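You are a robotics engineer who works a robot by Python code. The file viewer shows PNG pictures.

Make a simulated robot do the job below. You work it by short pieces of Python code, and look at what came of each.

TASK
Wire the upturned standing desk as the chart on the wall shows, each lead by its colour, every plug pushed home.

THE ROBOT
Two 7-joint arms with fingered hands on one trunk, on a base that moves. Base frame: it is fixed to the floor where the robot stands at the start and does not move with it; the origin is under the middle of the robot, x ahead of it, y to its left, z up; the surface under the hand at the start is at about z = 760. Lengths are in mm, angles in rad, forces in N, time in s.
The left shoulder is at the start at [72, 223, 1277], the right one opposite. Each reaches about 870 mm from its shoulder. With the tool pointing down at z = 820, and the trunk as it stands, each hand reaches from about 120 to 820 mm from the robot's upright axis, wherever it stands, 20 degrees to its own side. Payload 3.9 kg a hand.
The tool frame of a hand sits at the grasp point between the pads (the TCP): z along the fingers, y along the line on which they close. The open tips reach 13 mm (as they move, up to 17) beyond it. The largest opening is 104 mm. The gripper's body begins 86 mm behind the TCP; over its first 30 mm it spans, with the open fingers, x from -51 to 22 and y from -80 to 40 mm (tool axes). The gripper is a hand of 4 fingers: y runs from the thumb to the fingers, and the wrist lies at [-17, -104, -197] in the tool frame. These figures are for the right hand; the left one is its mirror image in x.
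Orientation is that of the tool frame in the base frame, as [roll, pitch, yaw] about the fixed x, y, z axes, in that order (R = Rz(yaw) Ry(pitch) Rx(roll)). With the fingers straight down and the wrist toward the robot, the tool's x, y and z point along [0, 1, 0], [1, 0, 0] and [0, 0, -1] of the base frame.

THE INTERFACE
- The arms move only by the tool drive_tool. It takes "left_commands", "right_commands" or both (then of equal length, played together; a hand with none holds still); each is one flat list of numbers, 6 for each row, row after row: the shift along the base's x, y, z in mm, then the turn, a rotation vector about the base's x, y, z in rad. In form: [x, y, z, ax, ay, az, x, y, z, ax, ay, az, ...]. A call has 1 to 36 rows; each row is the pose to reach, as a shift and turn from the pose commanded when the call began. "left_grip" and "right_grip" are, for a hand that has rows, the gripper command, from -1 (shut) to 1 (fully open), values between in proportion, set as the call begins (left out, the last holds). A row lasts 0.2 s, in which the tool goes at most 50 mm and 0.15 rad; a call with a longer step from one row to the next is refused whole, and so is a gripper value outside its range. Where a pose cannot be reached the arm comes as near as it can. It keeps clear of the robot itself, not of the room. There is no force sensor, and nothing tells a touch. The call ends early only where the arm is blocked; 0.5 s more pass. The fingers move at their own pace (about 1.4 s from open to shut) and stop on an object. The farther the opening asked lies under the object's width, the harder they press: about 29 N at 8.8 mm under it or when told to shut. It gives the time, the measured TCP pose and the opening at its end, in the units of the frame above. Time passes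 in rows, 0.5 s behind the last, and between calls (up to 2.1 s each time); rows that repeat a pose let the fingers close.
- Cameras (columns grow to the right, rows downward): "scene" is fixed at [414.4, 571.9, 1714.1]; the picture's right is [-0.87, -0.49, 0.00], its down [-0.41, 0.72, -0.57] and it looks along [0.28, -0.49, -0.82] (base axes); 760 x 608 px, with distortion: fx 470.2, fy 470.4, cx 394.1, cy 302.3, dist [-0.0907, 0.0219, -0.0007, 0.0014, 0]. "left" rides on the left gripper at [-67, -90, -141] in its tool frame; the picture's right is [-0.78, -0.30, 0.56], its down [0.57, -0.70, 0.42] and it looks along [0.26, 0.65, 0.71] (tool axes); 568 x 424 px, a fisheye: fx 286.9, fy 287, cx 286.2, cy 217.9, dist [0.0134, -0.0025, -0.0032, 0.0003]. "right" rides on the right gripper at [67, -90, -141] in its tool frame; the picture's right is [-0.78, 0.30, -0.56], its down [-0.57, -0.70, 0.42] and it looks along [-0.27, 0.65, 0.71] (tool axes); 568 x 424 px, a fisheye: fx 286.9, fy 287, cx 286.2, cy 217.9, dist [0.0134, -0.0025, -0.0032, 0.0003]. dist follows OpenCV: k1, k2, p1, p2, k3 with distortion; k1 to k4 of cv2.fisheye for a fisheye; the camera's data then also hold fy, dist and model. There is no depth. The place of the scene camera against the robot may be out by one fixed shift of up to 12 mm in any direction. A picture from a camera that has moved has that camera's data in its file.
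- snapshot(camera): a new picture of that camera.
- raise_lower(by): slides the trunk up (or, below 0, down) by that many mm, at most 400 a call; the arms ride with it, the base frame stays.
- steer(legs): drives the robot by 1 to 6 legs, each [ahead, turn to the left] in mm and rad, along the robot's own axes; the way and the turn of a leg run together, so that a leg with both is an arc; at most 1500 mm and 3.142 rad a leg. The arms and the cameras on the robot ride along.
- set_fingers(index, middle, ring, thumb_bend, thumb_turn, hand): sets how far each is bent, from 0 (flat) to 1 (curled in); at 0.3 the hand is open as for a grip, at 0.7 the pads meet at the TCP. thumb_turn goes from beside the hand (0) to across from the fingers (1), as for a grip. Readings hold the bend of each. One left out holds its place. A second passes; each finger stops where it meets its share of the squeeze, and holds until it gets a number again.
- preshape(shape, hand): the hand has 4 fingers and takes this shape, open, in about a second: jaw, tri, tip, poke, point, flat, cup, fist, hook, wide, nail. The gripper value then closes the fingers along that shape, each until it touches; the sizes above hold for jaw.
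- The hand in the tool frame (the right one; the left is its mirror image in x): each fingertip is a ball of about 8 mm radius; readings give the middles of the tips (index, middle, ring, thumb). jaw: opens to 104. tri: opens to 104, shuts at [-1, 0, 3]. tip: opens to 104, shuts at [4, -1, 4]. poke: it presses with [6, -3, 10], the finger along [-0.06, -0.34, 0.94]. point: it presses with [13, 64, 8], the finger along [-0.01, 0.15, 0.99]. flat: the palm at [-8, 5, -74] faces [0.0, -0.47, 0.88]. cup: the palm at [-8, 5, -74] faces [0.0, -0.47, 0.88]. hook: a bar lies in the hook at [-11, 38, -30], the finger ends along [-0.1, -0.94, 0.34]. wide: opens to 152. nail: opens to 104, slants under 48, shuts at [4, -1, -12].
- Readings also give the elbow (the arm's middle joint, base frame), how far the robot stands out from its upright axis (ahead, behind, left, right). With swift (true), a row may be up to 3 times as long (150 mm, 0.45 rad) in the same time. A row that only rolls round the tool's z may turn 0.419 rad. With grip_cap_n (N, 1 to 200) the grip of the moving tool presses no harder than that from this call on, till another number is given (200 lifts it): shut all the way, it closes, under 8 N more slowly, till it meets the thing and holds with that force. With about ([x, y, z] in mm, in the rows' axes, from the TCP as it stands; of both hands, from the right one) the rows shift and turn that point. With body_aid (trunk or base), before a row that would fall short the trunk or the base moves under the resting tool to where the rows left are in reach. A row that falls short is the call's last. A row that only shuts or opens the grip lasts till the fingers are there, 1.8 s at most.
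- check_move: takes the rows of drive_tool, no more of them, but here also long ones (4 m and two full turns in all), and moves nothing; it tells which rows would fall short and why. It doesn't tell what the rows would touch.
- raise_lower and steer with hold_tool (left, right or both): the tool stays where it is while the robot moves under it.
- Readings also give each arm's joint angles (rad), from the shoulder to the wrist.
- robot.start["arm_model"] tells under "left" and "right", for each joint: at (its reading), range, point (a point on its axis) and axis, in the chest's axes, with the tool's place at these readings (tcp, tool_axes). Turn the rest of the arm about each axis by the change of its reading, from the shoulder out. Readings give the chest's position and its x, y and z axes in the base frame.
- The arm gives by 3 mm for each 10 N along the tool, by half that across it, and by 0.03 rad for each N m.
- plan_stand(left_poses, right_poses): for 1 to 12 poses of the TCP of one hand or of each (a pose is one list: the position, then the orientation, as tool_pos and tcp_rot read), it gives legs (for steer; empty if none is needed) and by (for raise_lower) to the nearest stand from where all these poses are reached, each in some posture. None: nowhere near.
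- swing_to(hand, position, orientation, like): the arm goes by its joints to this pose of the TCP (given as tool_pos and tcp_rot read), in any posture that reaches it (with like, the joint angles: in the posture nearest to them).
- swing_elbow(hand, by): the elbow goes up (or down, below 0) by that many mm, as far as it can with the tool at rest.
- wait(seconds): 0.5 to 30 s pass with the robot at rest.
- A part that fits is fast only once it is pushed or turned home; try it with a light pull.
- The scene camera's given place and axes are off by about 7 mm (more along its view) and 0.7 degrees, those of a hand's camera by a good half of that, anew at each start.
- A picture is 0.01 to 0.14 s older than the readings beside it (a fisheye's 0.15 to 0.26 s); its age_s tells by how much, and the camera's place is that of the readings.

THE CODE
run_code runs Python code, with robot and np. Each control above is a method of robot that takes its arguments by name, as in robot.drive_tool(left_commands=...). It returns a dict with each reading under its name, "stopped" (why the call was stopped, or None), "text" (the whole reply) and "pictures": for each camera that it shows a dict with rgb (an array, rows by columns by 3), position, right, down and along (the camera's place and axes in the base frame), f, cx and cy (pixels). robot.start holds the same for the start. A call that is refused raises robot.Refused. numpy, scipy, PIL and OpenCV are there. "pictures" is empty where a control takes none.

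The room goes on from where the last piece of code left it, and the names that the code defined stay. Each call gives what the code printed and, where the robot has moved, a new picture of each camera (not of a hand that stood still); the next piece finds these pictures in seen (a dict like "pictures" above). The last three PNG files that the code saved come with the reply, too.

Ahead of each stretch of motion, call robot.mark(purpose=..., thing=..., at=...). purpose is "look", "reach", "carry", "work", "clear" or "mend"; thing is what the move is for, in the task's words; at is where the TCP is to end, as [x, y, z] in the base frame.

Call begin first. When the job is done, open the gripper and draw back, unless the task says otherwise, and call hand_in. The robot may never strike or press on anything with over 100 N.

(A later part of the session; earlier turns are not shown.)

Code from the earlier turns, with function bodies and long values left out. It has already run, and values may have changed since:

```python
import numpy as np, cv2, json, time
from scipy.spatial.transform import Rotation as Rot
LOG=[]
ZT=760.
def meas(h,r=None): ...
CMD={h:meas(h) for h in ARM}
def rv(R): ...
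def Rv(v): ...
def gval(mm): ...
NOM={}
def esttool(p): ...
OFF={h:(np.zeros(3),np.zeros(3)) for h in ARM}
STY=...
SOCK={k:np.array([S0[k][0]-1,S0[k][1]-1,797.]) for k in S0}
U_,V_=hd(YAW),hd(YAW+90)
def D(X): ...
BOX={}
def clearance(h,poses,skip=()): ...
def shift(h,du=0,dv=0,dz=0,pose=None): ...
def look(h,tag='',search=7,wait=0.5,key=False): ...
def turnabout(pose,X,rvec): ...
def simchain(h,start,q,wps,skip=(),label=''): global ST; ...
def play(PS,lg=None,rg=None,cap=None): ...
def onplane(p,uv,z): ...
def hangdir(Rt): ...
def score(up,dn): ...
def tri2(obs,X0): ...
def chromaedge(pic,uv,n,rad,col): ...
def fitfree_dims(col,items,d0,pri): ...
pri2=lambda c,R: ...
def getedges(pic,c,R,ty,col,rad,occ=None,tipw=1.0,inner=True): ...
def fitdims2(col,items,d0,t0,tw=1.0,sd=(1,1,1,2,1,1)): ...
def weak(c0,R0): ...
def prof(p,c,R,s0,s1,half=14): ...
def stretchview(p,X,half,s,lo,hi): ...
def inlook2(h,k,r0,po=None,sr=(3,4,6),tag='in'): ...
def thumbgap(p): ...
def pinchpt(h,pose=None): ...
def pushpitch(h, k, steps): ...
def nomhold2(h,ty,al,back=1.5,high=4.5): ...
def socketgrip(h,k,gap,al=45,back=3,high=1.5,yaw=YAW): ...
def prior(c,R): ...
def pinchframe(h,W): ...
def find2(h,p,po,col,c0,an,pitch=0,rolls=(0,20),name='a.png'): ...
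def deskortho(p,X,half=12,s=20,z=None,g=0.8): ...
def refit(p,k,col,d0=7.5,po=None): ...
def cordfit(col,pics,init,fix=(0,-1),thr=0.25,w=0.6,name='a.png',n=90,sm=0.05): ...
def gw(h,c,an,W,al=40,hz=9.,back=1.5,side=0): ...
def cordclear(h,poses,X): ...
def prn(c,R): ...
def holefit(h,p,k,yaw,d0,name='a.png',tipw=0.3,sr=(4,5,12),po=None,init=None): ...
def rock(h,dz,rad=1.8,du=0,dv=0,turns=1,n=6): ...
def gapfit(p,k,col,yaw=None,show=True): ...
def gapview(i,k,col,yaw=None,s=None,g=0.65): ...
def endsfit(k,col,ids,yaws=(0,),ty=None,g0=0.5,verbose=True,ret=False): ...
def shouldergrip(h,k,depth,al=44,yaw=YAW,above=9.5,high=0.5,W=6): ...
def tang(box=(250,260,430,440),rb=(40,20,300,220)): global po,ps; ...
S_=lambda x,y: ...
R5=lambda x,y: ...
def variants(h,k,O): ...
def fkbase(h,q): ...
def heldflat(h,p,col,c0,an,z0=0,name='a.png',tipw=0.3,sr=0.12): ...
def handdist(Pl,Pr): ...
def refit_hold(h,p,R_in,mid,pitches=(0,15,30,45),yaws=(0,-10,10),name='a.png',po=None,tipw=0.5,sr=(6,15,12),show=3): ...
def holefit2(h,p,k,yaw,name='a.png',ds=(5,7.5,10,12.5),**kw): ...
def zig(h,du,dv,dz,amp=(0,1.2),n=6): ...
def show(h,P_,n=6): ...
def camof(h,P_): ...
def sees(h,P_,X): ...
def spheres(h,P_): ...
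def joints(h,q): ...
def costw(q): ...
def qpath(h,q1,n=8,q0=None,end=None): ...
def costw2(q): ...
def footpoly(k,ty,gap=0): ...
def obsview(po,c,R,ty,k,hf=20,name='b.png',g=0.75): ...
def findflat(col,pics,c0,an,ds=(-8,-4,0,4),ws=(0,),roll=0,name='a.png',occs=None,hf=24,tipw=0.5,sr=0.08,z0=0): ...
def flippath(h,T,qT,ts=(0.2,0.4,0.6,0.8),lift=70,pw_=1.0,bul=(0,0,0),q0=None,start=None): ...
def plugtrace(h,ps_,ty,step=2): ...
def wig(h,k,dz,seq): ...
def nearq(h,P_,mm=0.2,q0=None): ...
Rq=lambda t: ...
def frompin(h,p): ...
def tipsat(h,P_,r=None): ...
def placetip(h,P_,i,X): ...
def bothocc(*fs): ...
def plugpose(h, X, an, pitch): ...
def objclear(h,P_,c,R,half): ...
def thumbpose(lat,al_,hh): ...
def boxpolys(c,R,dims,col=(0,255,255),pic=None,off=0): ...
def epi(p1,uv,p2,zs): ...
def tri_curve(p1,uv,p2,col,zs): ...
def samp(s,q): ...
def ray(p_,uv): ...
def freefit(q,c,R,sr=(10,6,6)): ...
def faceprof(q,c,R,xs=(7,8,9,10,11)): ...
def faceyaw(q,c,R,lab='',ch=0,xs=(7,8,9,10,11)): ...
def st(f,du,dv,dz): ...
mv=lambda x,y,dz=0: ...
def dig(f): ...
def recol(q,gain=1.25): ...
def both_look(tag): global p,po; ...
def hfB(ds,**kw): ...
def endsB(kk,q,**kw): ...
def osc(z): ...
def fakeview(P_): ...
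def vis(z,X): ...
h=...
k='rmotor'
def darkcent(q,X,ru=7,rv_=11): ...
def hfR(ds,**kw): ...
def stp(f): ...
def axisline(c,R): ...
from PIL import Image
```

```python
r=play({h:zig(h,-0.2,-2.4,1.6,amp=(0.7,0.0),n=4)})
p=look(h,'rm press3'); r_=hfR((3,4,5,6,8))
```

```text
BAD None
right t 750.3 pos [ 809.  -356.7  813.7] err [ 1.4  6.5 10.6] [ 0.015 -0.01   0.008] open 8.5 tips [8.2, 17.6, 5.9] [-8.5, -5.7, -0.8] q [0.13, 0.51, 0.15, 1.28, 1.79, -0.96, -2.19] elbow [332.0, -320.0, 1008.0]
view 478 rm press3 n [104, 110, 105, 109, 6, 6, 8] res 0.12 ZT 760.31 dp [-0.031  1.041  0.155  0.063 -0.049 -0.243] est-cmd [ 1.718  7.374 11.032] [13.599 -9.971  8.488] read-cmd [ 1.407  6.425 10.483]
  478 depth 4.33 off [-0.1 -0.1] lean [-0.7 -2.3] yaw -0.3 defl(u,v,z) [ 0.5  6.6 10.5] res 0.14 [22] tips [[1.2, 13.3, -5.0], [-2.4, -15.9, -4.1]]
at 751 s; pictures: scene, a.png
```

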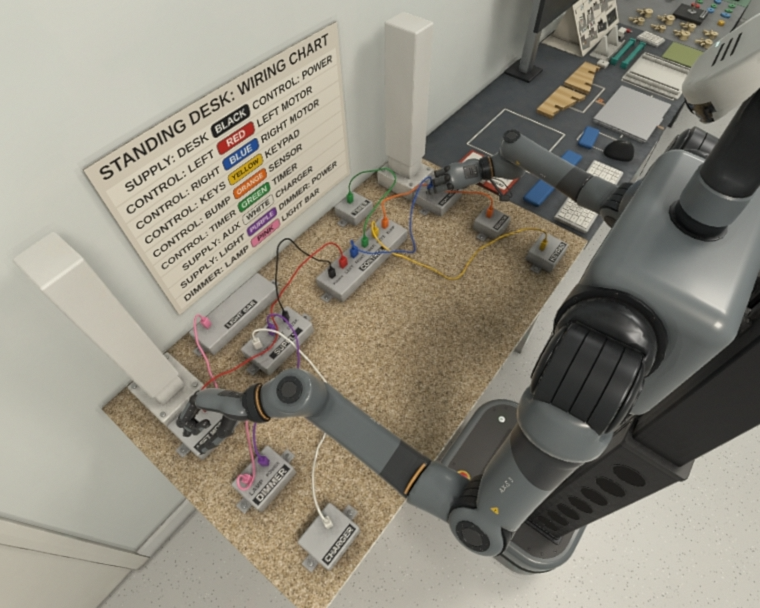

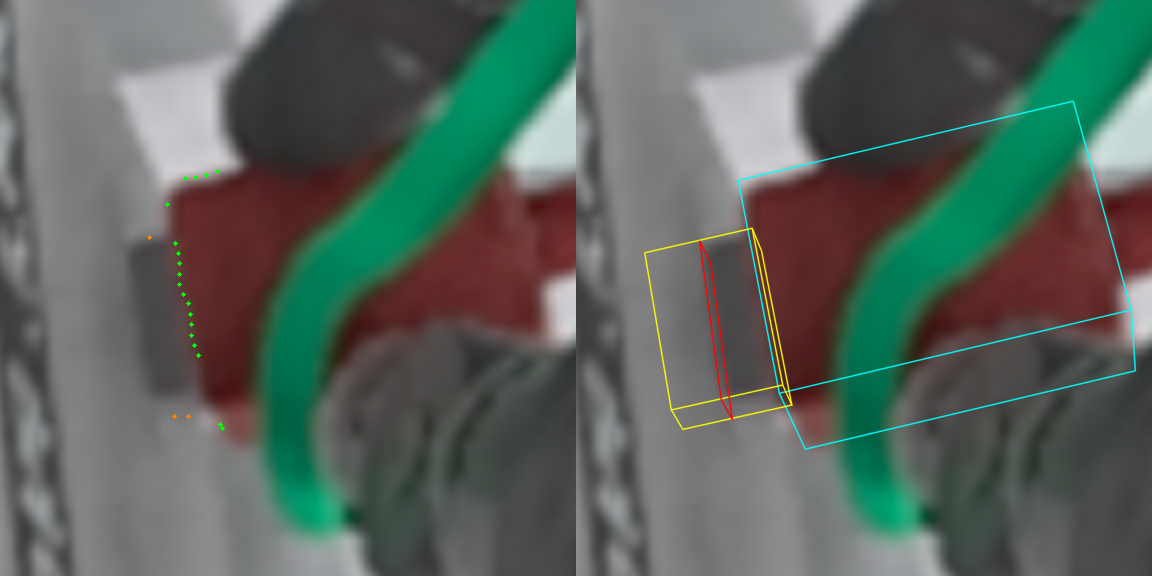

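```python
for q in LOG[:380]:
    try:
        hh=q['cam']; 
        if hh not in ('left','right') or 'obs' in q['tag']: continue
        r0=q['r']; c=q.get('cmd')
        if c is None: continue
        m=np.array(r0[hh+'_tool_pos'])-c[0]
        if m[2]<5.5 and not any(w in q['tag'] for w in ('regr','re-','top','again')): continue
        print(q['id'],hh[0],q['tag'],'t',r0['time'],'defl %.1f %.1f %.1f'%(m@U_,m@V_,m[2]),'z %.1f'%r0[hh+'_tool_pos'][2],'open',r0[hh+'_opening'],r0[hh+'_fingertips'][0],r0[hh+'_fingertips'][3],'down in tool',(Rot.from_euler('xyz',r0[hh+'_tcp_rot']).as_matrix().T@[0,0,-1]).round(2))
    except Exception as e: print(q['id'],e)
for i in (428,432,450,454,466,468,474,478):
    q=LOG[i]; hh=q['cam']; r0=q['r']; R=Rot.from_euler('xyz',r0[hh+'_tcp_rot']).as_matrix()
    print(i,hh,'down',(R.T@[0,0,-1]).round(2),'U',(R.T@U_).round(2),'V',(R.T@V_).round(2),'rotdefl',(1000*rv(R@q['cmd'][1].T)).round(0), r0[hh+'_bend'])
```

```text
] [1.7, -11.5, 1.4] down in tool [-0.75 -0.37  0.55]
64 l regrip lmotor t 92.5 defl 0.5 5.5 -1.6 z 819.8 open 15.2 [-9.1, 20.1, 4.7] [-5.9, -9.7, 1.3] down in tool [-0.81 -0.22  0.55]
70 l press lmotor t 96.7 defl 0.3 -0.1 7.9 z 819.3 open 15.5 [-7.9, 19.5, 4.9] [-3.0, -10.0, 2.1] down in tool [-0.81 -0.23  0.54]
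74 l press lmotor t 100.7 defl -0.5 0.1 6.7 z 819.6 open 15.2 [-7.9, 18.9, 3.7] [-4.1, -10.3, 1.3] down in tool [-0.78 -0.32  0.53]
78 l closed whiteA t 111.5 defl 1.8 0.7 11.2 z 779.8 open 5.9 [-7.1, 6.4, 1.6] [-1.2, -6.7, 1.2] down in tool [0.63 0.17 0.76]
97 r in s_light t 141.2 defl -1.4 3.8 7.7 z 808.0 open 6.4 [7.7, 12.8, 3.9] [-9.7, -5.4, 0.1] down in tool [ 0.56 -0.54  0.63]
108 l in s_aux t 155.9 defl -3.6 -1.6 8.0 z 809.4 open 2.9 [-8.0, 10.9, 4.9] [9.2, -8.0, 0.1] down in tool [-0.6  -0.53  0.59]
121 l in charger t 184.6 defl -2.3 -2.0 5.8 z 809.9 open 1.1 [-7.8, 8.7, 4.9] [7.6, -5.6, 0.6] down in tool [-0.61 -0.58  0.54]
122 l in charger t 185.7 defl -2.9 -1.6 8.0 z 809.5 open 1.4 [-8.2, 9.3, 4.0] [7.6, -5.6, 0.6] down in tool [-0.61 -0.58  0.54]
138 l in d_power t 213.4 defl 0.0 -3.8 7.4 z 810.4 open 4.1 [-6.7, 7.7, 3.4] [9.3, -6.3, 0.1] down in tool [-0.42 -0.58  0.7 ]
140 l in d_power t 214.4 defl -0.5 -2.9 8.7 z 809.5 open 4.0 [-6.7, 7.7, 3.4] [9.3, -6.3, 0.1] down in tool [-0.42 -0.58  0.7 ]
175 l regrip c_timer t 274.6 defl 1.0 0.9 1.3 z 824.7 open 26.2 [-9.5, 20.0, 3.4] [-1.0, -21.9, 3.3] down in tool [-0.67 -0.24  0.71]
178 l in c_timer t 278.1 defl -2.7 -1.7 6.4 z 818.6 open 5.9 [-8.1, 11.5, 5.0] [5.1, -9.6, 0.8] down in tool [-0.63 -0.34  0.7 ]
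186 l in c_timer t 286.8 defl -0.8 -4.3 6.0 z 818.6 open 5.3 [-8.6, 12.4, 5.2] [5.9, -10.4, -0.2] down in tool [-0.63 -0.36  0.69]
188 l in c_timer t 289.9 defl -1.1 -2.7 6.9 z 819.5 open 1.1 [-8.5, 10.8, 5.0] [6.6, -11.9, 1.9] down in tool [-0.63 -0.35  0.69]
189 l in c_timer t 291.3 defl -1.3 -3.9 10.8 z 818.4 open 0.7 [-7.9, 10.3, 5.4] [8.0, -11.7, 1.9] down in tool [-0.63 -0.35  0.69]
208 r in timer t 321.8 defl 0.2 4.8 5.8 z 818.1 open 4.0 [7.6, 12.3, 5.0] [-4.8, -10.2, 2.3] down in tool [ 0.64 -0.44  0.63]
209 r in timer t 323.0 defl -0.6 1.6 5.8 z 818.1 open 4.0 [7.6, 12.3, 5.0] [-5.4, -9.6, 1.9] down in tool [ 0.64 -0.44  0.63]
210 r in timer t 324.2 defl -0.6 4.8 7.8 z 818.2 open 3.8 [7.6, 12.3, 5.0] [-5.4, -9.6, 1.9] down in tool [ 0.67 -0.4   0.63]
212 r in timer t 326.7 defl -1.0 4.6 7.4 z 815.3 open 3.8 [8.2, 12.9, 4.9] [-5.0, -8.7, 2.4] down in tool [ 0.67 -0.4   0.63]
227 r in c_timer 2 t 352.5 defl 1.7 0.9 6.6 z 819.3 open 5.2 [8.3, 15.3, 4.2] [-2.7, -3.9, 2.4] down in tool [ 0.64 -0.37  0.67]
228 r in c_timer 2 t 355.0 defl 1.3 2.1 6.8 z 815.5 open 5.2 [8.8, 14.3, 4.0] [-2.7, -3.9, 2.4] down in tool [ 0.64 -0.37  0.67]
229 r in c_timer 2 t 357.6 defl 2.0 3.5 7.1 z 812.3 open 7.4 [8.8, 14.3, 4.0] [-2.4, -4.9, 2.0] down in tool [ 0.64 -0.38  0.67]
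230 r in c_timer 2 t 359.5 defl 0.8 2.6 9.8 z 812.5 open 7.6 [8.8, 14.3, 4.0] [-2.4, -4.9, 2.0] down in tool [ 0.64 -0.38  0.67]
236 r at timer again t 369.3 defl 0.7 2.1 -0.0 z 824.7 open 27.6 [9.4, 19.8, 4.0] [0.1, -21.7, 2.6] down in tool [ 0.68 -0.24  0.69]
237 l at orange1 again t 369.3 defl -1.5 0.1 -0.0 z 793.3 open 27.8 [-8.9, 20.5, 4.0] [0.7, -22.1, 1.8] down in tool [0.6  0.15 0.79]
239 r closed timer again t 372.6 defl 0.4 0.3 1.2 z 824.2 open 9.4 [8.1, 11.9, 4.2] [-1.6, -12.7, 1.6] down in tool [ 0.68 -0.25  0.69]
241 r in timer 2 t 375.4 defl -0.9 2.1 9.7 z 819.7 open 10.2 [8.1, 11.9, 4.2] [-4.5, -12.0, 0.8] down in tool [ 0.68 -0.25  0.69]
242 r in timer 2 t 378.2 defl 0.4 0.3 6.0 z 815.9 open 10.1 [8.0, 11.5, 4.0] [-5.1, -10.8, 0.7] down in tool [ 0.61 -0.38  0.69]
243 r in timer 2 t 384.0 defl -2.6 2.3 7.6 z 813.0 open 9.0 [8.0, 11.5, 4.0] [-5.7, -10.2, 0.9] down in tool [ 0.61 -0.38  0.69]
245 r in timer 3 t 395.2 defl -0.4 1.3 7.5 z 835.0 open 9.9 [8.0, 12.3, 4.6] [-1.2, -11.0, 2.4] down in tool [ 0.63 -0.36  0.69]
246 r in timer 3 t 396.9 defl -0.5 4.2 10.3 z 835.3 open 9.8 [7.2, 12.7, 4.4] [-1.1, -10.7, 2.3] down in tool [ 0.63 -0.37  0.69]
247 r in timer 3 t 398.5 defl 0.9 5.0 9.8 z 834.8 open 9.4 [7.4, 14.5, 4.6] [0.1, -6.7, 1.0] down in tool [ 0.63 -0.36  0.69]
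277 r O2 push t 464.2 defl 1.3 2.7 5.6 z 818.0 open 4.4 [7.0, 10.9, 5.6] [-5.9, -6.6, 1.4] down in tool [ 0.63 -0.37  0.68]
278 r O2 rock t 466.7 defl 1.9 4.3 5.8 z 815.7 open 4.6 [7.0, 10.9, 5.6] [-5.9, -6.6, 1.4] down in tool [ 0.63 -0.38  0.68]
279 r O2 rock2 t 469.1 defl 1.5 2.5 7.9 z 814.3 open 4.2 [7.0, 10.9, 5.6] [-7.2, -4.9, -0.4] down in tool [ 0.63 -0.38  0.68]
280 r O2 rock3 t 471.6 defl 3.8 3.2 9.0 z 812.9 open 4.1 [8.6, 11.2, 4.1] [-8.0, -5.5, 0.2] down in tool [ 0.63 -0.38  0.68]
281 r O2 sweep t 473.9 defl 4.4 4.8 6.3 z 809.7 open 4.1 [8.6, 11.2, 4.1] [-7.4, -4.6, 0.1] down in tool [ 0.63 -0.38  0.68]
282 r O2 press t 475.9 defl 5.5 4.0 7.7 z 807.6 open 4.2 [8.1, 12.8, 4.8] [-7.4, -4.6, 0.1] down in tool [ 0.63 -0.39  0.68]
283 r O2 home t 477.6 defl 4.8 3.2 10.2 z 807.9 open 4.2 [8.1, 12.8, 4.8] [-7.2, -2.6, 0.2] down in tool [ 0.63 -0.39  0.68]
297 l O1 push2 t 496.6 defl -1.6 -1.5 7.0 z 819.9 open 8.1 [-8.6, 10.5, 4.5] [1.0, -10.8, 2.1] down in tool [-0.73 -0.35  0.59]
299 l O1 push3 t 498.8 defl -0.8 -3.3 7.0 z 815.4 open 8.1 [-8.6, 10.5, 4.5] [1.0, -10.8, 2.1] down in tool [-0.73 -0.35  0.59]
313 l Y1 push t 522.5 defl -2.7 -3.0 6.9 z 818.3 open 8.1 [-8.0, 12.1, 3.9] [5.1, -10.5, 1.7] down in tool [-0.63 -0.38  0.68]
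315 l Y1 push2 t 524.7 defl -2.6 -4.2 7.2 z 816.1 open 8.1 [-7.7, 13.2, 4.4] [6.3, -8.5, 0.8] down in tool [-0.63 -0.39  0.68]
317 l Y1 push3 t 526.7 defl -3.5 -4.8 9.3 z 815.2 open 8.1 [-7.9, 12.5, 5.3] [6.3, -8.5, 0.8] down in tool [-0.63 -0.39  0.68]
319 l Y1 wig t 529.1 defl -2.3 -5.0 7.9 z 813.0 open 8.3 [-8.0, 14.5, 4.9] [5.9, -6.7, 0.8] down in tool [-0.63 -0.39  0.68]
321 l Y1 regrip t 532.2 defl -0.9 0.3 0.1 z 824.6 open 20.5 [-8.1, 17.4, 4.3] [-0.3, -19.3, 3.0] down in tool [-0.68 -0.31  0.66]
323 l Y1 press t 535.1 defl -2.8 -1.8 7.5 z 821.5 open 6.7 [-7.6, 12.7, 5.3] [4.3, -10.1, 1.8] down in tool [-0.68 -0.32  0.66]
325 l Y1 press2 t 537.2 defl -0.8 -2.4 7.4 z 819.9 open 6.3 [-7.9, 14.1, 4.8] [2.9, -10.4, 1.8] down in tool [-0.68 -0.32  0.65]
327 l Y1 press3 t 539.2 defl -1.1 -3.4 7.5 z 816.0 open 6.3 [-7.9, 14.1, 4.8] [2.9, -10.4, 1.8] down in tool [-0.68 -0.32  0.66]
342 r Y2 push t 565.9 defl -1.3 3.9 6.4 z 822.0 open 9.6 [8.5, 11.6, 3.9] [-2.1, -10.2, 1.2] down in tool [ 0.73 -0.29  0.61]
344 r Y2 home t 569.7 defl -2.8 4.3 6.1 z 814.7 open 10.3 [8.2, 13.4, 4.9] [-3.2, -10.0, 1.4] down in tool [ 0.73 -0.29  0.61]
365 l K1 push3 t 605.7 defl -2.7 -3.1 8.4 z 820.1 open 10.0 [-8.0, 9.9, 3.8] [0.5, -11.9, 2.6] down in tool [-0.68 -0.22  0.7 ]
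367 l K1 push4 t 607.7 defl -1.4 -1.3 8.0 z 819.2 open 10.6 [-8.0, 9.9, 3.8] [-0.3, -12.4, 2.2] down in tool [-0.68 -0.22  0.7 ]
369 l K1 push5 t 609.9 defl -0.8 -1.6 7.9 z 815.6 open 9.3 [-8.0, 9.9, 3.8] [0.3, -11.2, 2.0] down in tool [-0.68 -0.22  0.7 ]
428 left down [-0.82 -0.24  0.53] U [0.52 0.09 0.85] V [ 0.25 -0.97 -0.06] rotdefl [-13.  -8.  -7.] [0.64, 1.0, 1.0, 0.65, 1.0]
432 left down [-0.82 -0.24  0.53] U [0.52 0.09 0.85] V [ 0.25 -0.97 -0.05] rotdefl [-10.  -8.  -7.] [0.64, 1.0, 1.0, 0.65, 1.0]
450 left down [-0.8  -0.28  0.54] U [0.54 0.09 0.84] V [ 0.28 -0.96 -0.08] rotdefl [-12. -10.  -6.] [0.65, 1.0, 1.0, 0.65, 1.0]
454 left down [-0.8  -0.27  0.54] U [0.53 0.09 0.84] V [ 0.28 -0.96 -0.07] rotdefl [-10. -13.  -6.] [0.65, 1.0, 1.0, 0.65, 1.0]
466 right down [ 0.77 -0.28  0.57] U [-0.57  0.1   0.81] V [0.29 0.95 0.08] rotdefl [ 3. -0. -4.] [0.66, 1.0, 1.0, 0.65, 1.0]
468 right down [ 0.74 -0.36  0.56] U [-0.57  0.1   0.82] V [0.35 0.93 0.14] rotdefl [ 8. -7.  2.] [0.63, 1.0, 1.0, 0.66, 1.0]
474 right down [ 0.66 -0.38  0.65] U [-0.62  0.2   0.76] V [0.41 0.9  0.1 ] rotdefl [  8. -14.   1.] [0.62, 1.0, 1.0, 0.66, 1.0]
478 right down [ 0.64 -0.44  0.63] U [-0.62  0.19  0.76] V [0.45 0.88 0.15] rotdefl [ 15. -10.   8.] [0.6, 1.0, 1.0, 0.67, 1.0]
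at 751 s; pictures: none, as the robot has not moved
```

```python
for i in (463,464,465,466,478):
    q=LOG[i]; t,Rt=esttool(q); c=q['cmd']; m,Rm=meas('right',q['r'])
    print(i,'est-cmd',(t-c[0]).round(1),(1000*rv(Rt@c[1].T)).round(0),'est-read',(t-m).round(1),(1000*rv(Rt@Rm.T)).round(0))
print(OFF)
dn=np.array([0.79,-0.26,0.555]); dn/=np.linalg.norm(dn)
pl=np.array([8.3,29,2.0]); vt=pl-dn*(pl@dn); vt/=np.linalg.norm(vt); ut=np.cross(vt,-dn)
print(dn,ut,vt)
Rg=np.c_[U_,V_,[0,0,1]]@np.c_[ut,vt,-dn].T
print('turn from now',np.degrees(rv(Rg@CMD[h][1].T))@np.c_[U_,V_,[0,0,1]])
midt=np.array([3.8,0,3.0])
offc=np.array([0.0,1.0,1.9])
Pg=(SOCK[k]+0.5*U_+[0,0,32.2+1.5]-Rg@midt-offc,Rg); print(Pg[0])
m,Rm=meas(h); Ti=m+Rm@np.array(ST[h+'_fingertips'][0])
fo=0.3*U_+1.5*V_+[0,0,3.5]
U0=(m-fo,Rm); U1=turnabout(U0,Ti-fo,np.radians(-10)*U_)
print(U0[0],U1[0])
clearance(h,[(U1[0]+offc,U1[1]),(Pg[0]+offc,Pg[1]),(Pg[0]+offc-[0,0,9],Pg[1])])
for P_ in (U0,U1,Pg): print(D(P_[0]+P_[1]@NOM[h][0]), (P_[0]+P_[1]@NOM[h][0])[2]-ZT)
print(BOX['sensor'],D(SOCK['sensor']),D(SOCK[k]))
```

```text
463 est-cmd [0.9 0.9 2. ] [ 2.  5. -0.] est-read [0.9 0.2 0.4] [ 0. -1.  3.]
464 est-cmd [0.8 1.7 1.9] [-1.  4. -2.] est-read [0.2 0.5 0. ] [-1. -1.  1.]
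465 est-cmd [0.5 0.9 2.6] [-2. -6. -0.] est-read [-0.   0.4 -0.4] [ 1. -3.  1.]
466 est-cmd [0.5 1.9 2.3] [ 3. -3. -1.] est-read [-0.6 -0.2 -0.3] [-0. -3.  2.]
478 est-cmd [ 1.7  7.4 11. ] [ 14. -10.   8.] est-read [0.3 0.9 0.5] [-1. -0.  1.]
{'left': (array([0.611, 0.033, 1.077]), array([-0.003, -0.001, -0.004])), 'right': (array([ 1.718,  7.374, 11.032]), array([ 0.014, -0.01 ,  0.008]))}
[ 0.79  -0.26   0.555] [-0.55   0.1    0.829] [0.271 0.96  0.064]
turn from now [-11.223  -7.294   3.561]
[ 817.505 -353.152  832.61 ]
[ 808.505 -358.247  810.1  ] [ 808.574 -357.726  813.564]
 clear: [('thumbIP', (13.5, 'rmotor', 0)), ('cam', (17.2, 'sensor', 2)), ('idxDIP', (19.0, 'rmotor', 0)), ('thumbbase', (31.3, 'rmotor', 0)), ('idxPIP', (34.5, 'rmotor', 0))]
 ik: maxerr 0.0 0.000 minmargin 0.70 qend [ 0.11   0.493  0.133  1.386  1.67  -0.916 -2.304] elbow [ 324. -313. 1004.]
[ 682.478 -318.007] 56.15189969117125
[ 682.478 -315.322] 71.56867097951931
[ 694.125 -319.641] 74.22838644255455
(633, 706, -310, -227, 36) [ 676.856 -265.579] [ 856.671 -240.165]
at 751 s; pictures: none, as the robot has not moved
```

```python
robot.mark(purpose='mend',thing='blue plug in RIGHT MOTOR: fresh grip at its top',at=[float(x) for x in Pg[0]+offc])
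from scipy.spatial.transform import Slerp
def interp(A,B,f):
    Q=Rv(rv(B[1]@A[1].T)*f); return (A[0]+(B[0]-A[0])*f,Q@A[1])
A0=CMD[h]
U1=shift(h,0,1.0,0,U1)
r=play({h:[interp(A0,U1,f) for f in (0.35,0.7,1.0)]})
p=look(h,'rm unloaded',wait=0); r_=hfR((3,4,5))
```

```text
BAD None
right t 751.7 pos [ 811.1 -352.1  816.7] err [2.4 4.6 3.1] [0.014 0.002 0.006] open 7.9 tips [8.0, 16.6, 5.1] [-6.9, -7.4, -1.0] q [0.08, 0.54, 0.06, 1.43, 1.64, -0.85, -2.1] elbow [317.0, -324.0, 1009.0]
view 479 rm unloaded n [96, 110, 110, 105, 19, 4] res 0.12 ZT 760.32 dp [-1.061 -0.78  -1.416 22.267  0.149 -2.241] est-cmd [1.38  3.56  2.379] [34.907  0.153  4.358] read-cmd [2.394 4.635 3.136]
  479 depth 4.28 off [-0.1 -0.3] lean [ 0.1 -7.2] yaw -0.5 defl(u,v,z) [1.8 4.9 3.1] res 0.10 [20] tips [[0.6, 13.0, -5.0], [-2.7, -15.7, -4.6]]
at 752 s; pictures: scene, right, a.png
```

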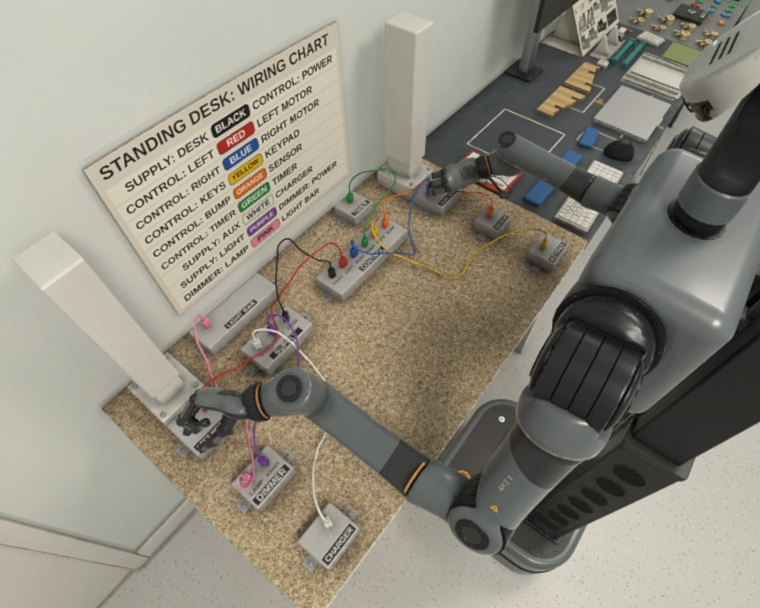

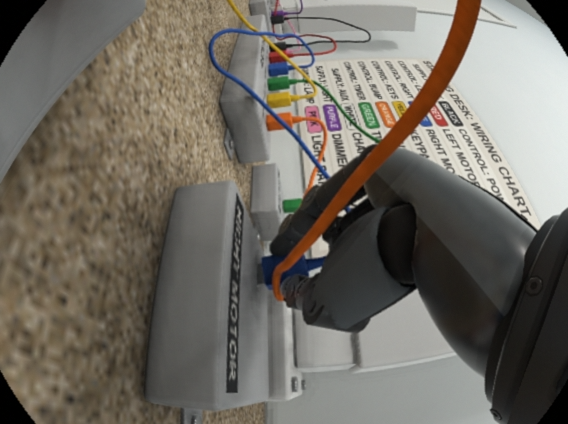

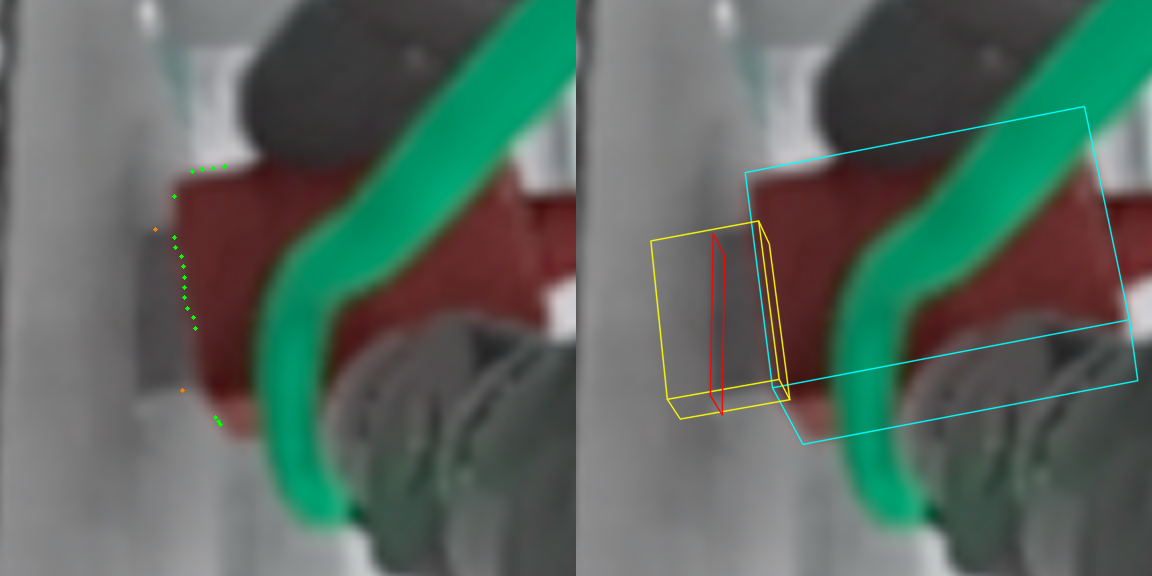

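```python
m,Rm=meas(h)
U2=(m-offc+1.0*V_,Rm)
Pg2=shift(h,0,2.5,0,Pg)
ps=[U2,shift(h,0.5,0.8,1.5,U2),interp(shift(h,0.5,1.5,0,U2),shift(h,0,1.5,0,Pg2),0.45),interp(U2,shift(h,0,1.0,0,Pg2),0.85),Pg2]
r=play({h:ps},rg=gval(28))
p=look(h,'rm open'); r_=hfR((3,4,5))
```

```text
right t 753.3 pos [ 818.5 -349.2  834.5] err [0.7 1.5 1.9] [ 0.001 -0.001  0.004] open 28.5 tips [8.5, 20.6, 3.4] [0.4, -23.4, 3.3] q [0.09, 0.52, 0.1, 1.43, 1.69, -0.88, -2.27] elbow [320.0, -322.0, 1007.0]
view 480 rm open n [89, 98, 98, 94] res 0.10 ZT 760.32 dp [-0.274  0.371 -0.002  0.45  -0.452 -0.567] est-cmd [1.031 1.084 1.869] [ 1.02  -2.946  4.45 ] read-cmd [0.766 1.374 1.89 ]
  480 depth 3.95 off [ 0.3 -0.2] lean [ 4.4 -4.3] yaw -2.1 defl(u,v,z) [0.6 1.5 1.9] res 0.16 [73] tips [[-17.8, 21.2, 3.2], [-9.4, -22.8, 4.6]]
at 754 s; pictures: scene, right, a.png
```

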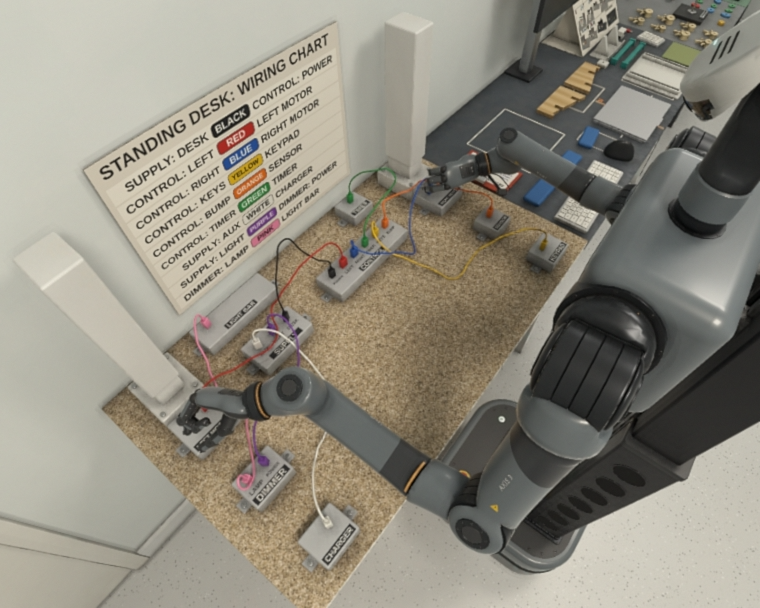

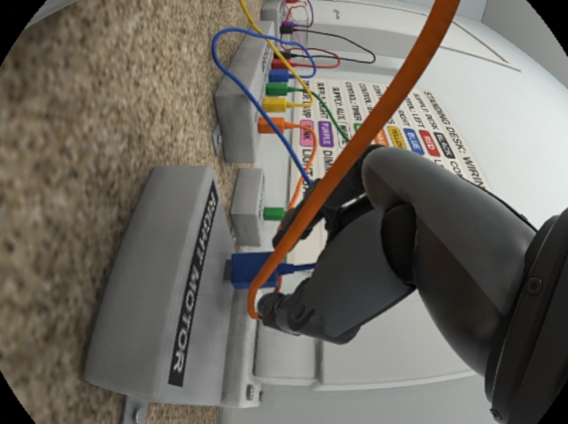

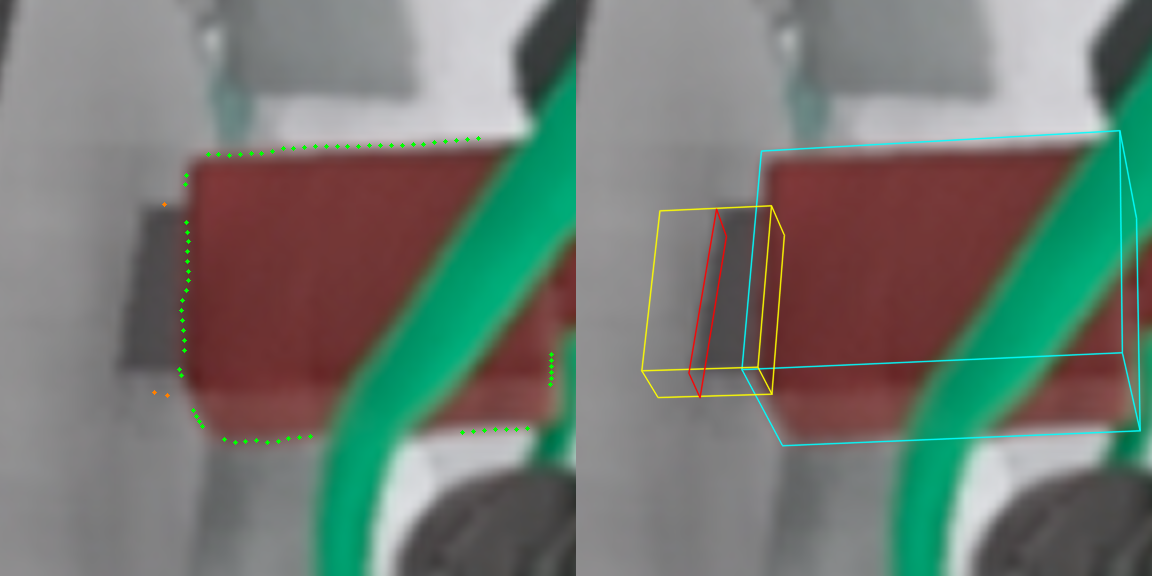

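```python
Pg3=shift(h,-2.6,0.7,0.3,Pg)
robot.mark(purpose='reach',thing='blue plug in RIGHT MOTOR',at=[float(x) for x in Pg3[0]+offc])
r=play({h:[Pg3]})
r=play({h:[Pg3]},rg=-1,cap=29)
p=look(h,'rm regrip'); r_=hfR((3,4,5))
Image.fromarray(p['rgb'][190:340,200:350]).resize((900,900),Image.LANCZOS).save('b.png')
```

```text
right t 754.5 pos [ 813.4 -352.   835.6] err [-1.6  0.1  2.7] [ 0.001 -0.002  0.001] open 28.5 tips [8.5, 20.6, 3.4] [0.4, -23.4, 3.3] q [0.08, 0.52, 0.11, 1.44, 1.69, -0.89, -2.27] elbow [316.0, -323.0, 1005.0]
right t 755.8 pos [ 815.8 -350.   837.9] err [0.8 2.1 5. ] [ 0.003 -0.005  0.002] open 13.4 tips [8.8, 9.9, 3.3] [-0.9, -7.0, 1.0] q [0.08, 0.52, 0.11, 1.44, 1.69, -0.89, -2.27] elbow [317.0, -323.0, 1007.0]
view 481 rm regrip n [98, 105, 101, 102] res 0.10 ZT 760.32 dp [-0.407 -0.378 -0.222 -0.141 -0.146  1.081] est-cmd [0.667 2.166 4.889] [ 2.243 -6.102  4.08 ] read-cmd [0.68  2.216 4.89 ]
  481 depth 4.06 off [-0.  -0.6] lean [ 2.3 -6.4] yaw -0.9 defl(u,v,z) [0.4 2.3 4.9] res 0.25 [56] tips [[-18.1, 8.9, -1.6], [-20.5, -9.2, 1.3]]
at 756 s; pictures: scene, right, a.png, b.png
```

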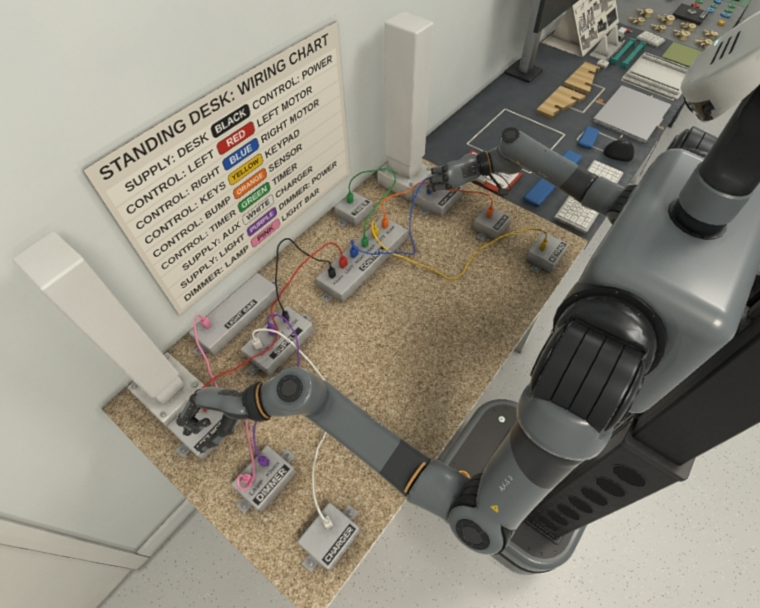

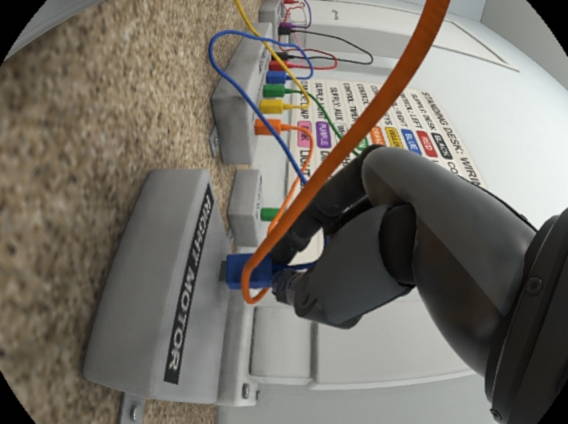

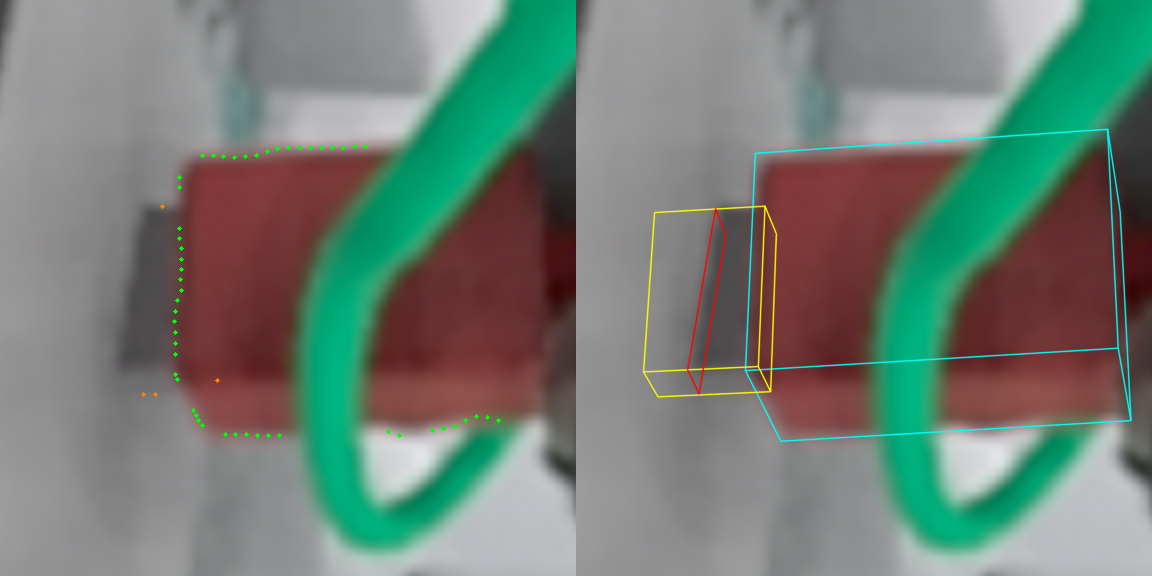

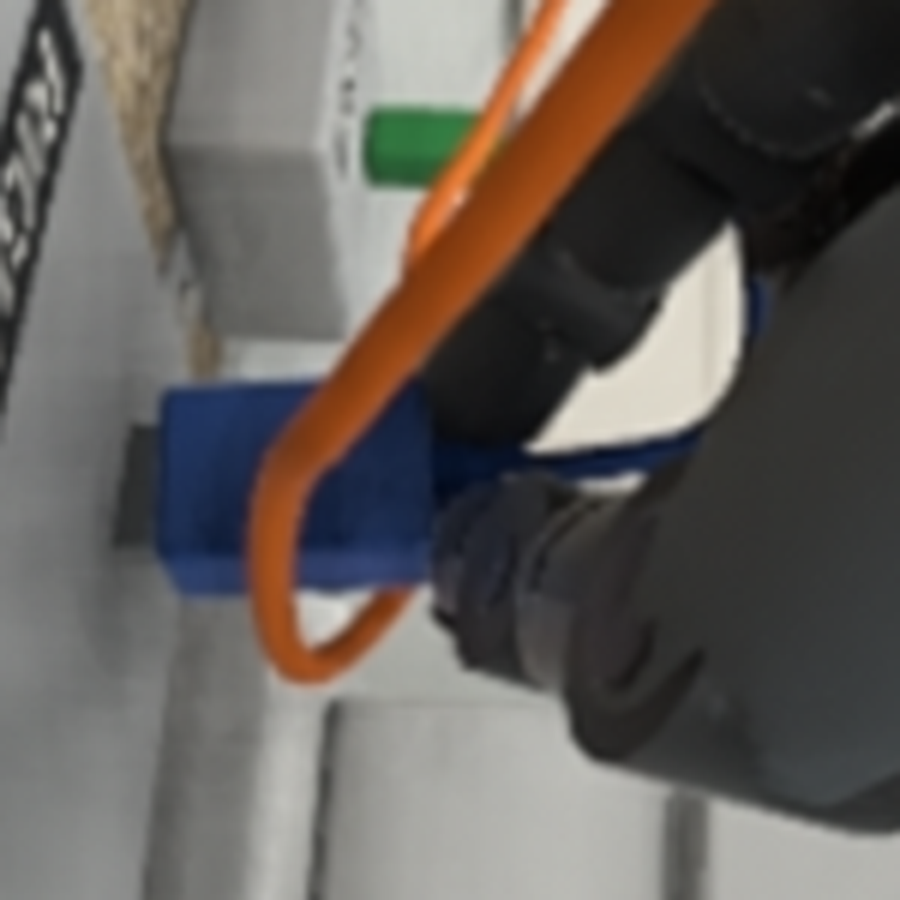

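```python
robot.mark(purpose='work',thing='press blue plug home in RIGHT MOTOR',at=[float(x) for x in (np.array(ST[h+'_tool_pos'])-[0,4,5])])
r=play({h:[shift(h,0.4,-2.2,-0.3),shift(h,0.8,-4.4,-1.2),shift(h,0.8,-5.0,-2.5)]})
p=look(h,'rm top press'); r_=hfR((3,4,5,7))
```

```text
BAD None
right t 757.4 pos [ 817.  -352.2  837.7] err [1.8 5.  7.3] [ 0.012 -0.007  0.002] open 5.7 tips [7.4, 11.4, 4.5] [-2.2, -3.0, 0.2] q [0.09, 0.52, 0.12, 1.42, 1.71, -0.9, -2.28] elbow [321.0, -323.0, 1007.0]
view 482 rm top press n [96, 103, 101, 103] res 0.10 ZT 760.32 dp [-0.245  0.883  0.302 -0.228 -0.469 -0.873] est-cmd [1.486 5.616 6.857] [12.679 -9.143  7.165] read-cmd [1.546 4.778 6.59 ]
  482 depth 4.19 off [-0.4 -0.5] lean [-1.9 -6.7] yaw -1.9 defl(u,v,z) [0.9 4.9 6.6] res 0.12 [67] tips [[-18.6, 8.3, -1.3], [-24.0, -7.4, -0.1]]
at 758 s; pictures: scene, right, a.png
```

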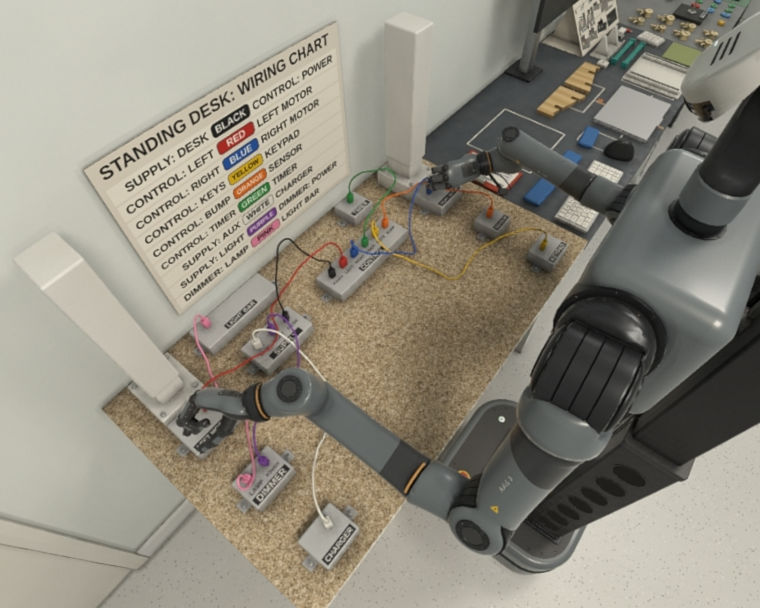

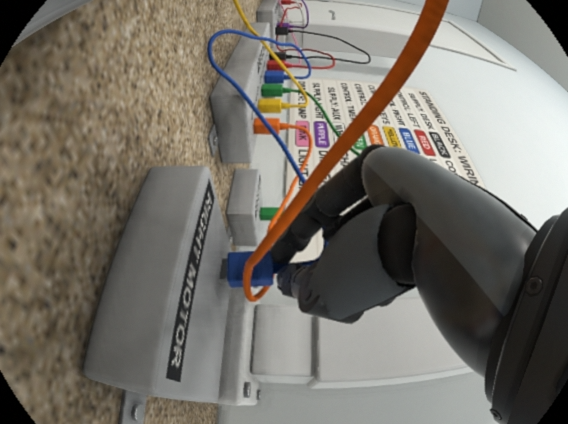

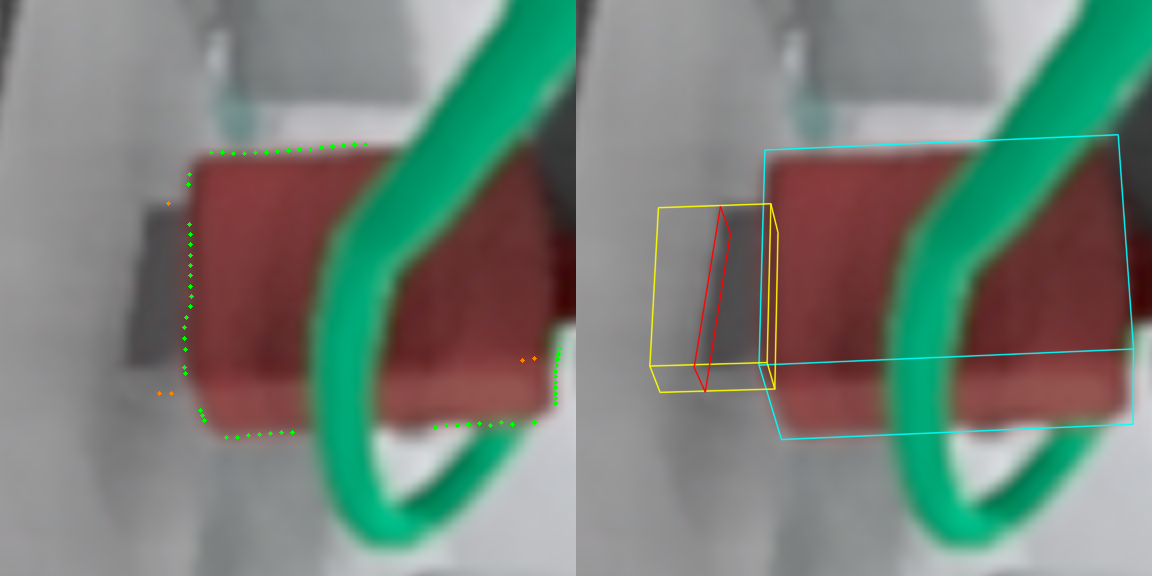

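```python
r=play({h:[CMD[h],shift(h,-0.4,-2.0,0.4),shift(h,-0.8,-4.0,0.6)]},rg=gval(3),cap=200)
p=look(h,'rm top upright'); r_=hfR((3,4,5,7))
Image.fromarray(p['rgb'][190:340,200:350]).resize((900,900),Image.LANCZOS).save('b.png')
```

```text
BAD None
right t 759.1 pos [ 814.6 -357.4  839.5] err [0.8 3.6 8.5] [ 0.008 -0.009  0.003] open 3.3 tips [7.8, 12.2, 5.4] [-2.0, -4.2, 0.6] q [0.09, 0.53, 0.12, 1.42, 1.71, -0.91, -2.29] elbow [320.0, -323.0, 1007.0]
view 483 rm top upright n [95, 106, 103, 105] res 0.10 ZT 760.32 dp [-0.239 -0.463 -0.528  0.683 -1.609  0.348] est-cmd [1.775 2.839 8.074] [  7.753 -11.806   4.432] read-cmd [0.966 3.238 8.19 ]
  483 depth 4.32 off [ 0.2 -0.2] lean [0.  3.7] yaw -0.7 defl(u,v,z) [0.5 3.3 8.2] res 0.24 [61] tips [[-18.4, 9.8, 0.4], [-22.6, -10.4, -0.0]]
at 760 s; pictures: scene, right, a.png, b.png
```

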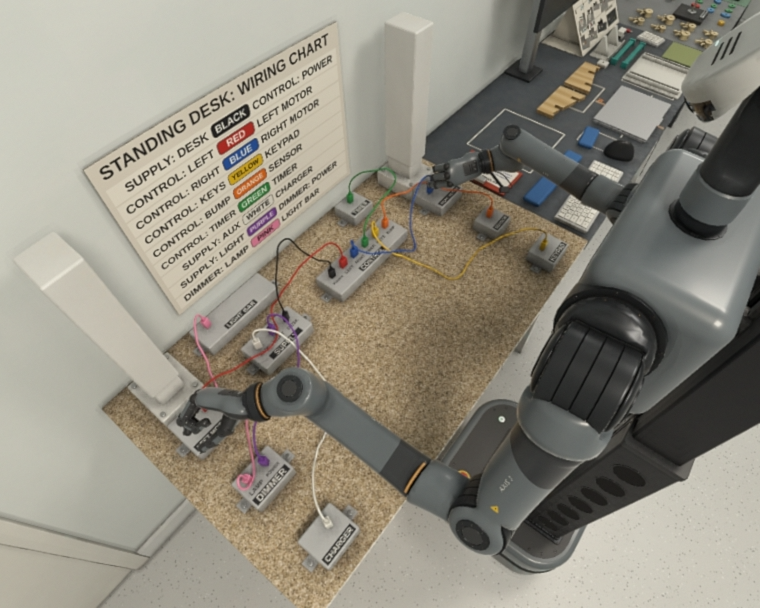

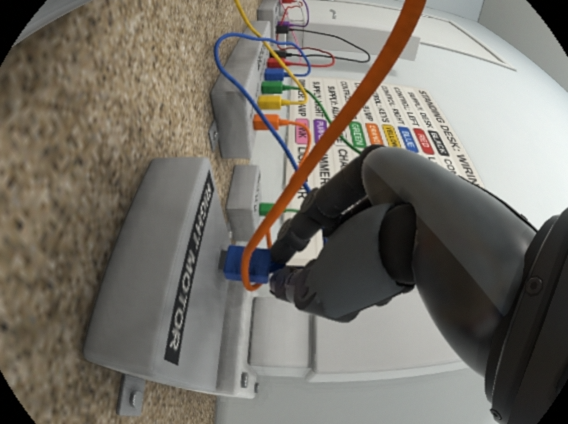

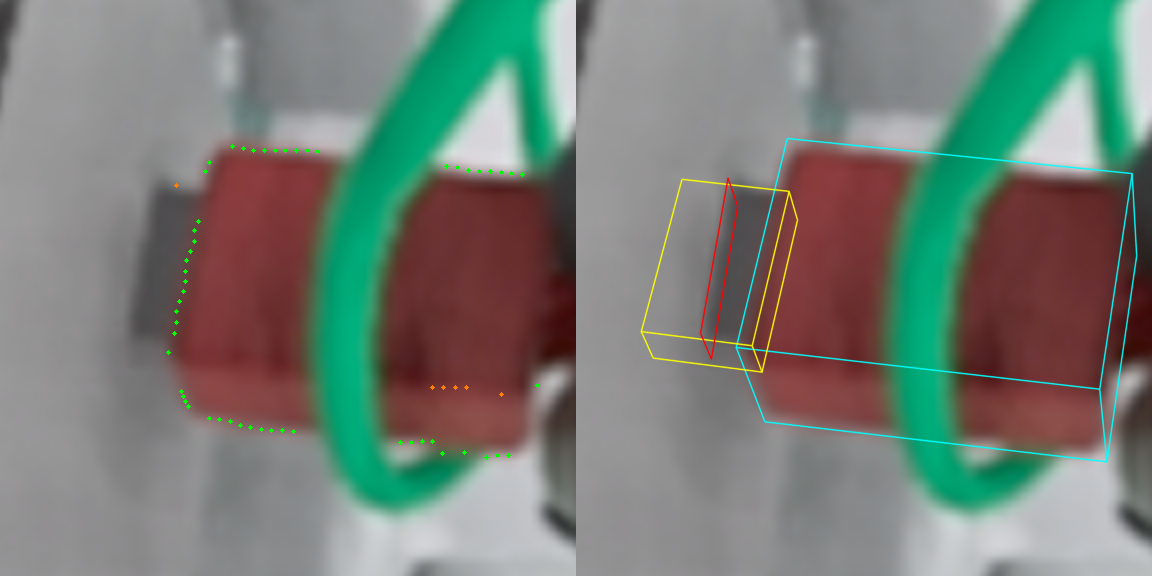

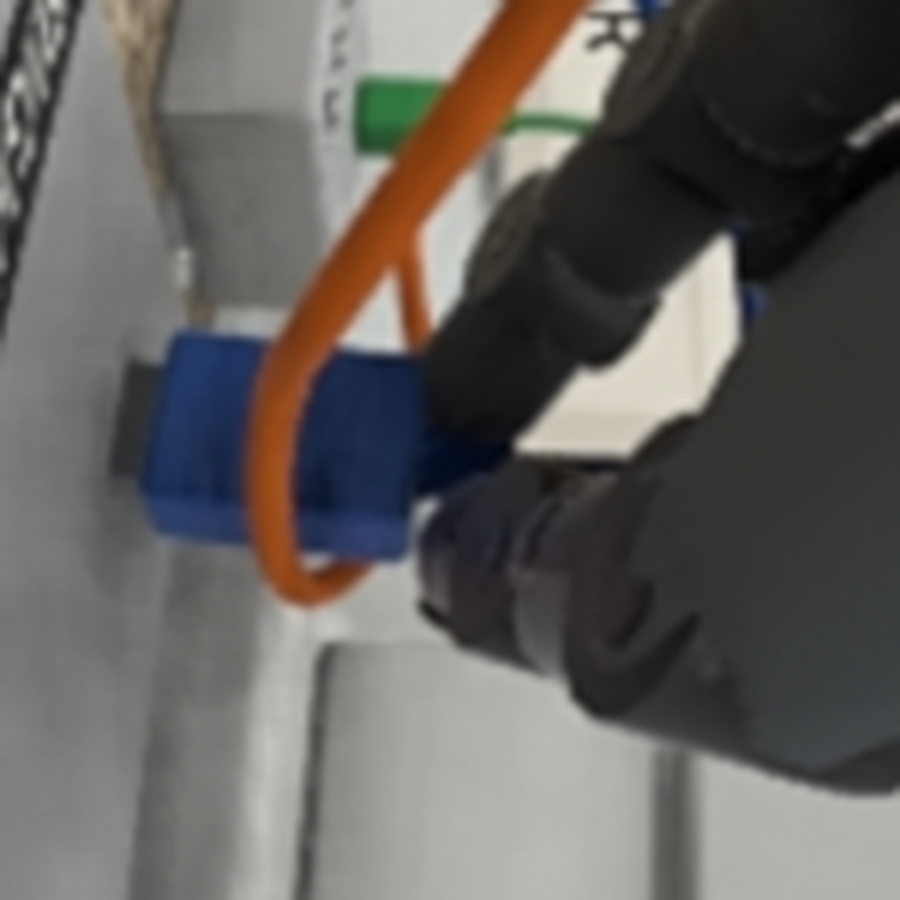

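```python
r=play({h:[shift(h,-0.1,0.1,-1.2),shift(h,-0.3,0.1,-2.4),shift(h,-0.5,0,-3.5)]})
p=look(h,'rm top press2'); r_=hfR((4,5,7,8.5))
Image.fromarray(p['rgb'][190:340,200:350]).resize((900,900),Image.LANCZOS).save('b.png')
```

```text
BAD None
right t 760.8 pos [ 813.6 -358.7  835.8] err [0.3 2.3 8.3] [ 0.007 -0.012  0.002] open 1.1 tips [7.6, 12.5, 4.7] [0.2, -5.9, 2.4] q [0.09, 0.53, 0.13, 1.41, 1.71, -0.91, -2.3] elbow [320.0, -323.0, 1007.0]
view 484 rm top press2 n [94, 107, 103, 105] res 0.10 ZT 760.32 dp [ 0.868  0.118  0.358 -0.634 -1.092  1.051] est-cmd [1.509 2.76  8.811] [  6.464 -12.238   4.784] read-cmd [0.262 2.372 8.19 ]
  484 depth 7.58 off [-0.  0.] lean [-1.2  3.7] yaw -2.4 defl(u,v,z) [-0.1  2.4  8.2] res 0.19 [61] tips [[-19.2, 9.4, -2.0], [-22.7, -11.2, -0.1]]
at 761 s; pictures: scene, a.png, b.png
```

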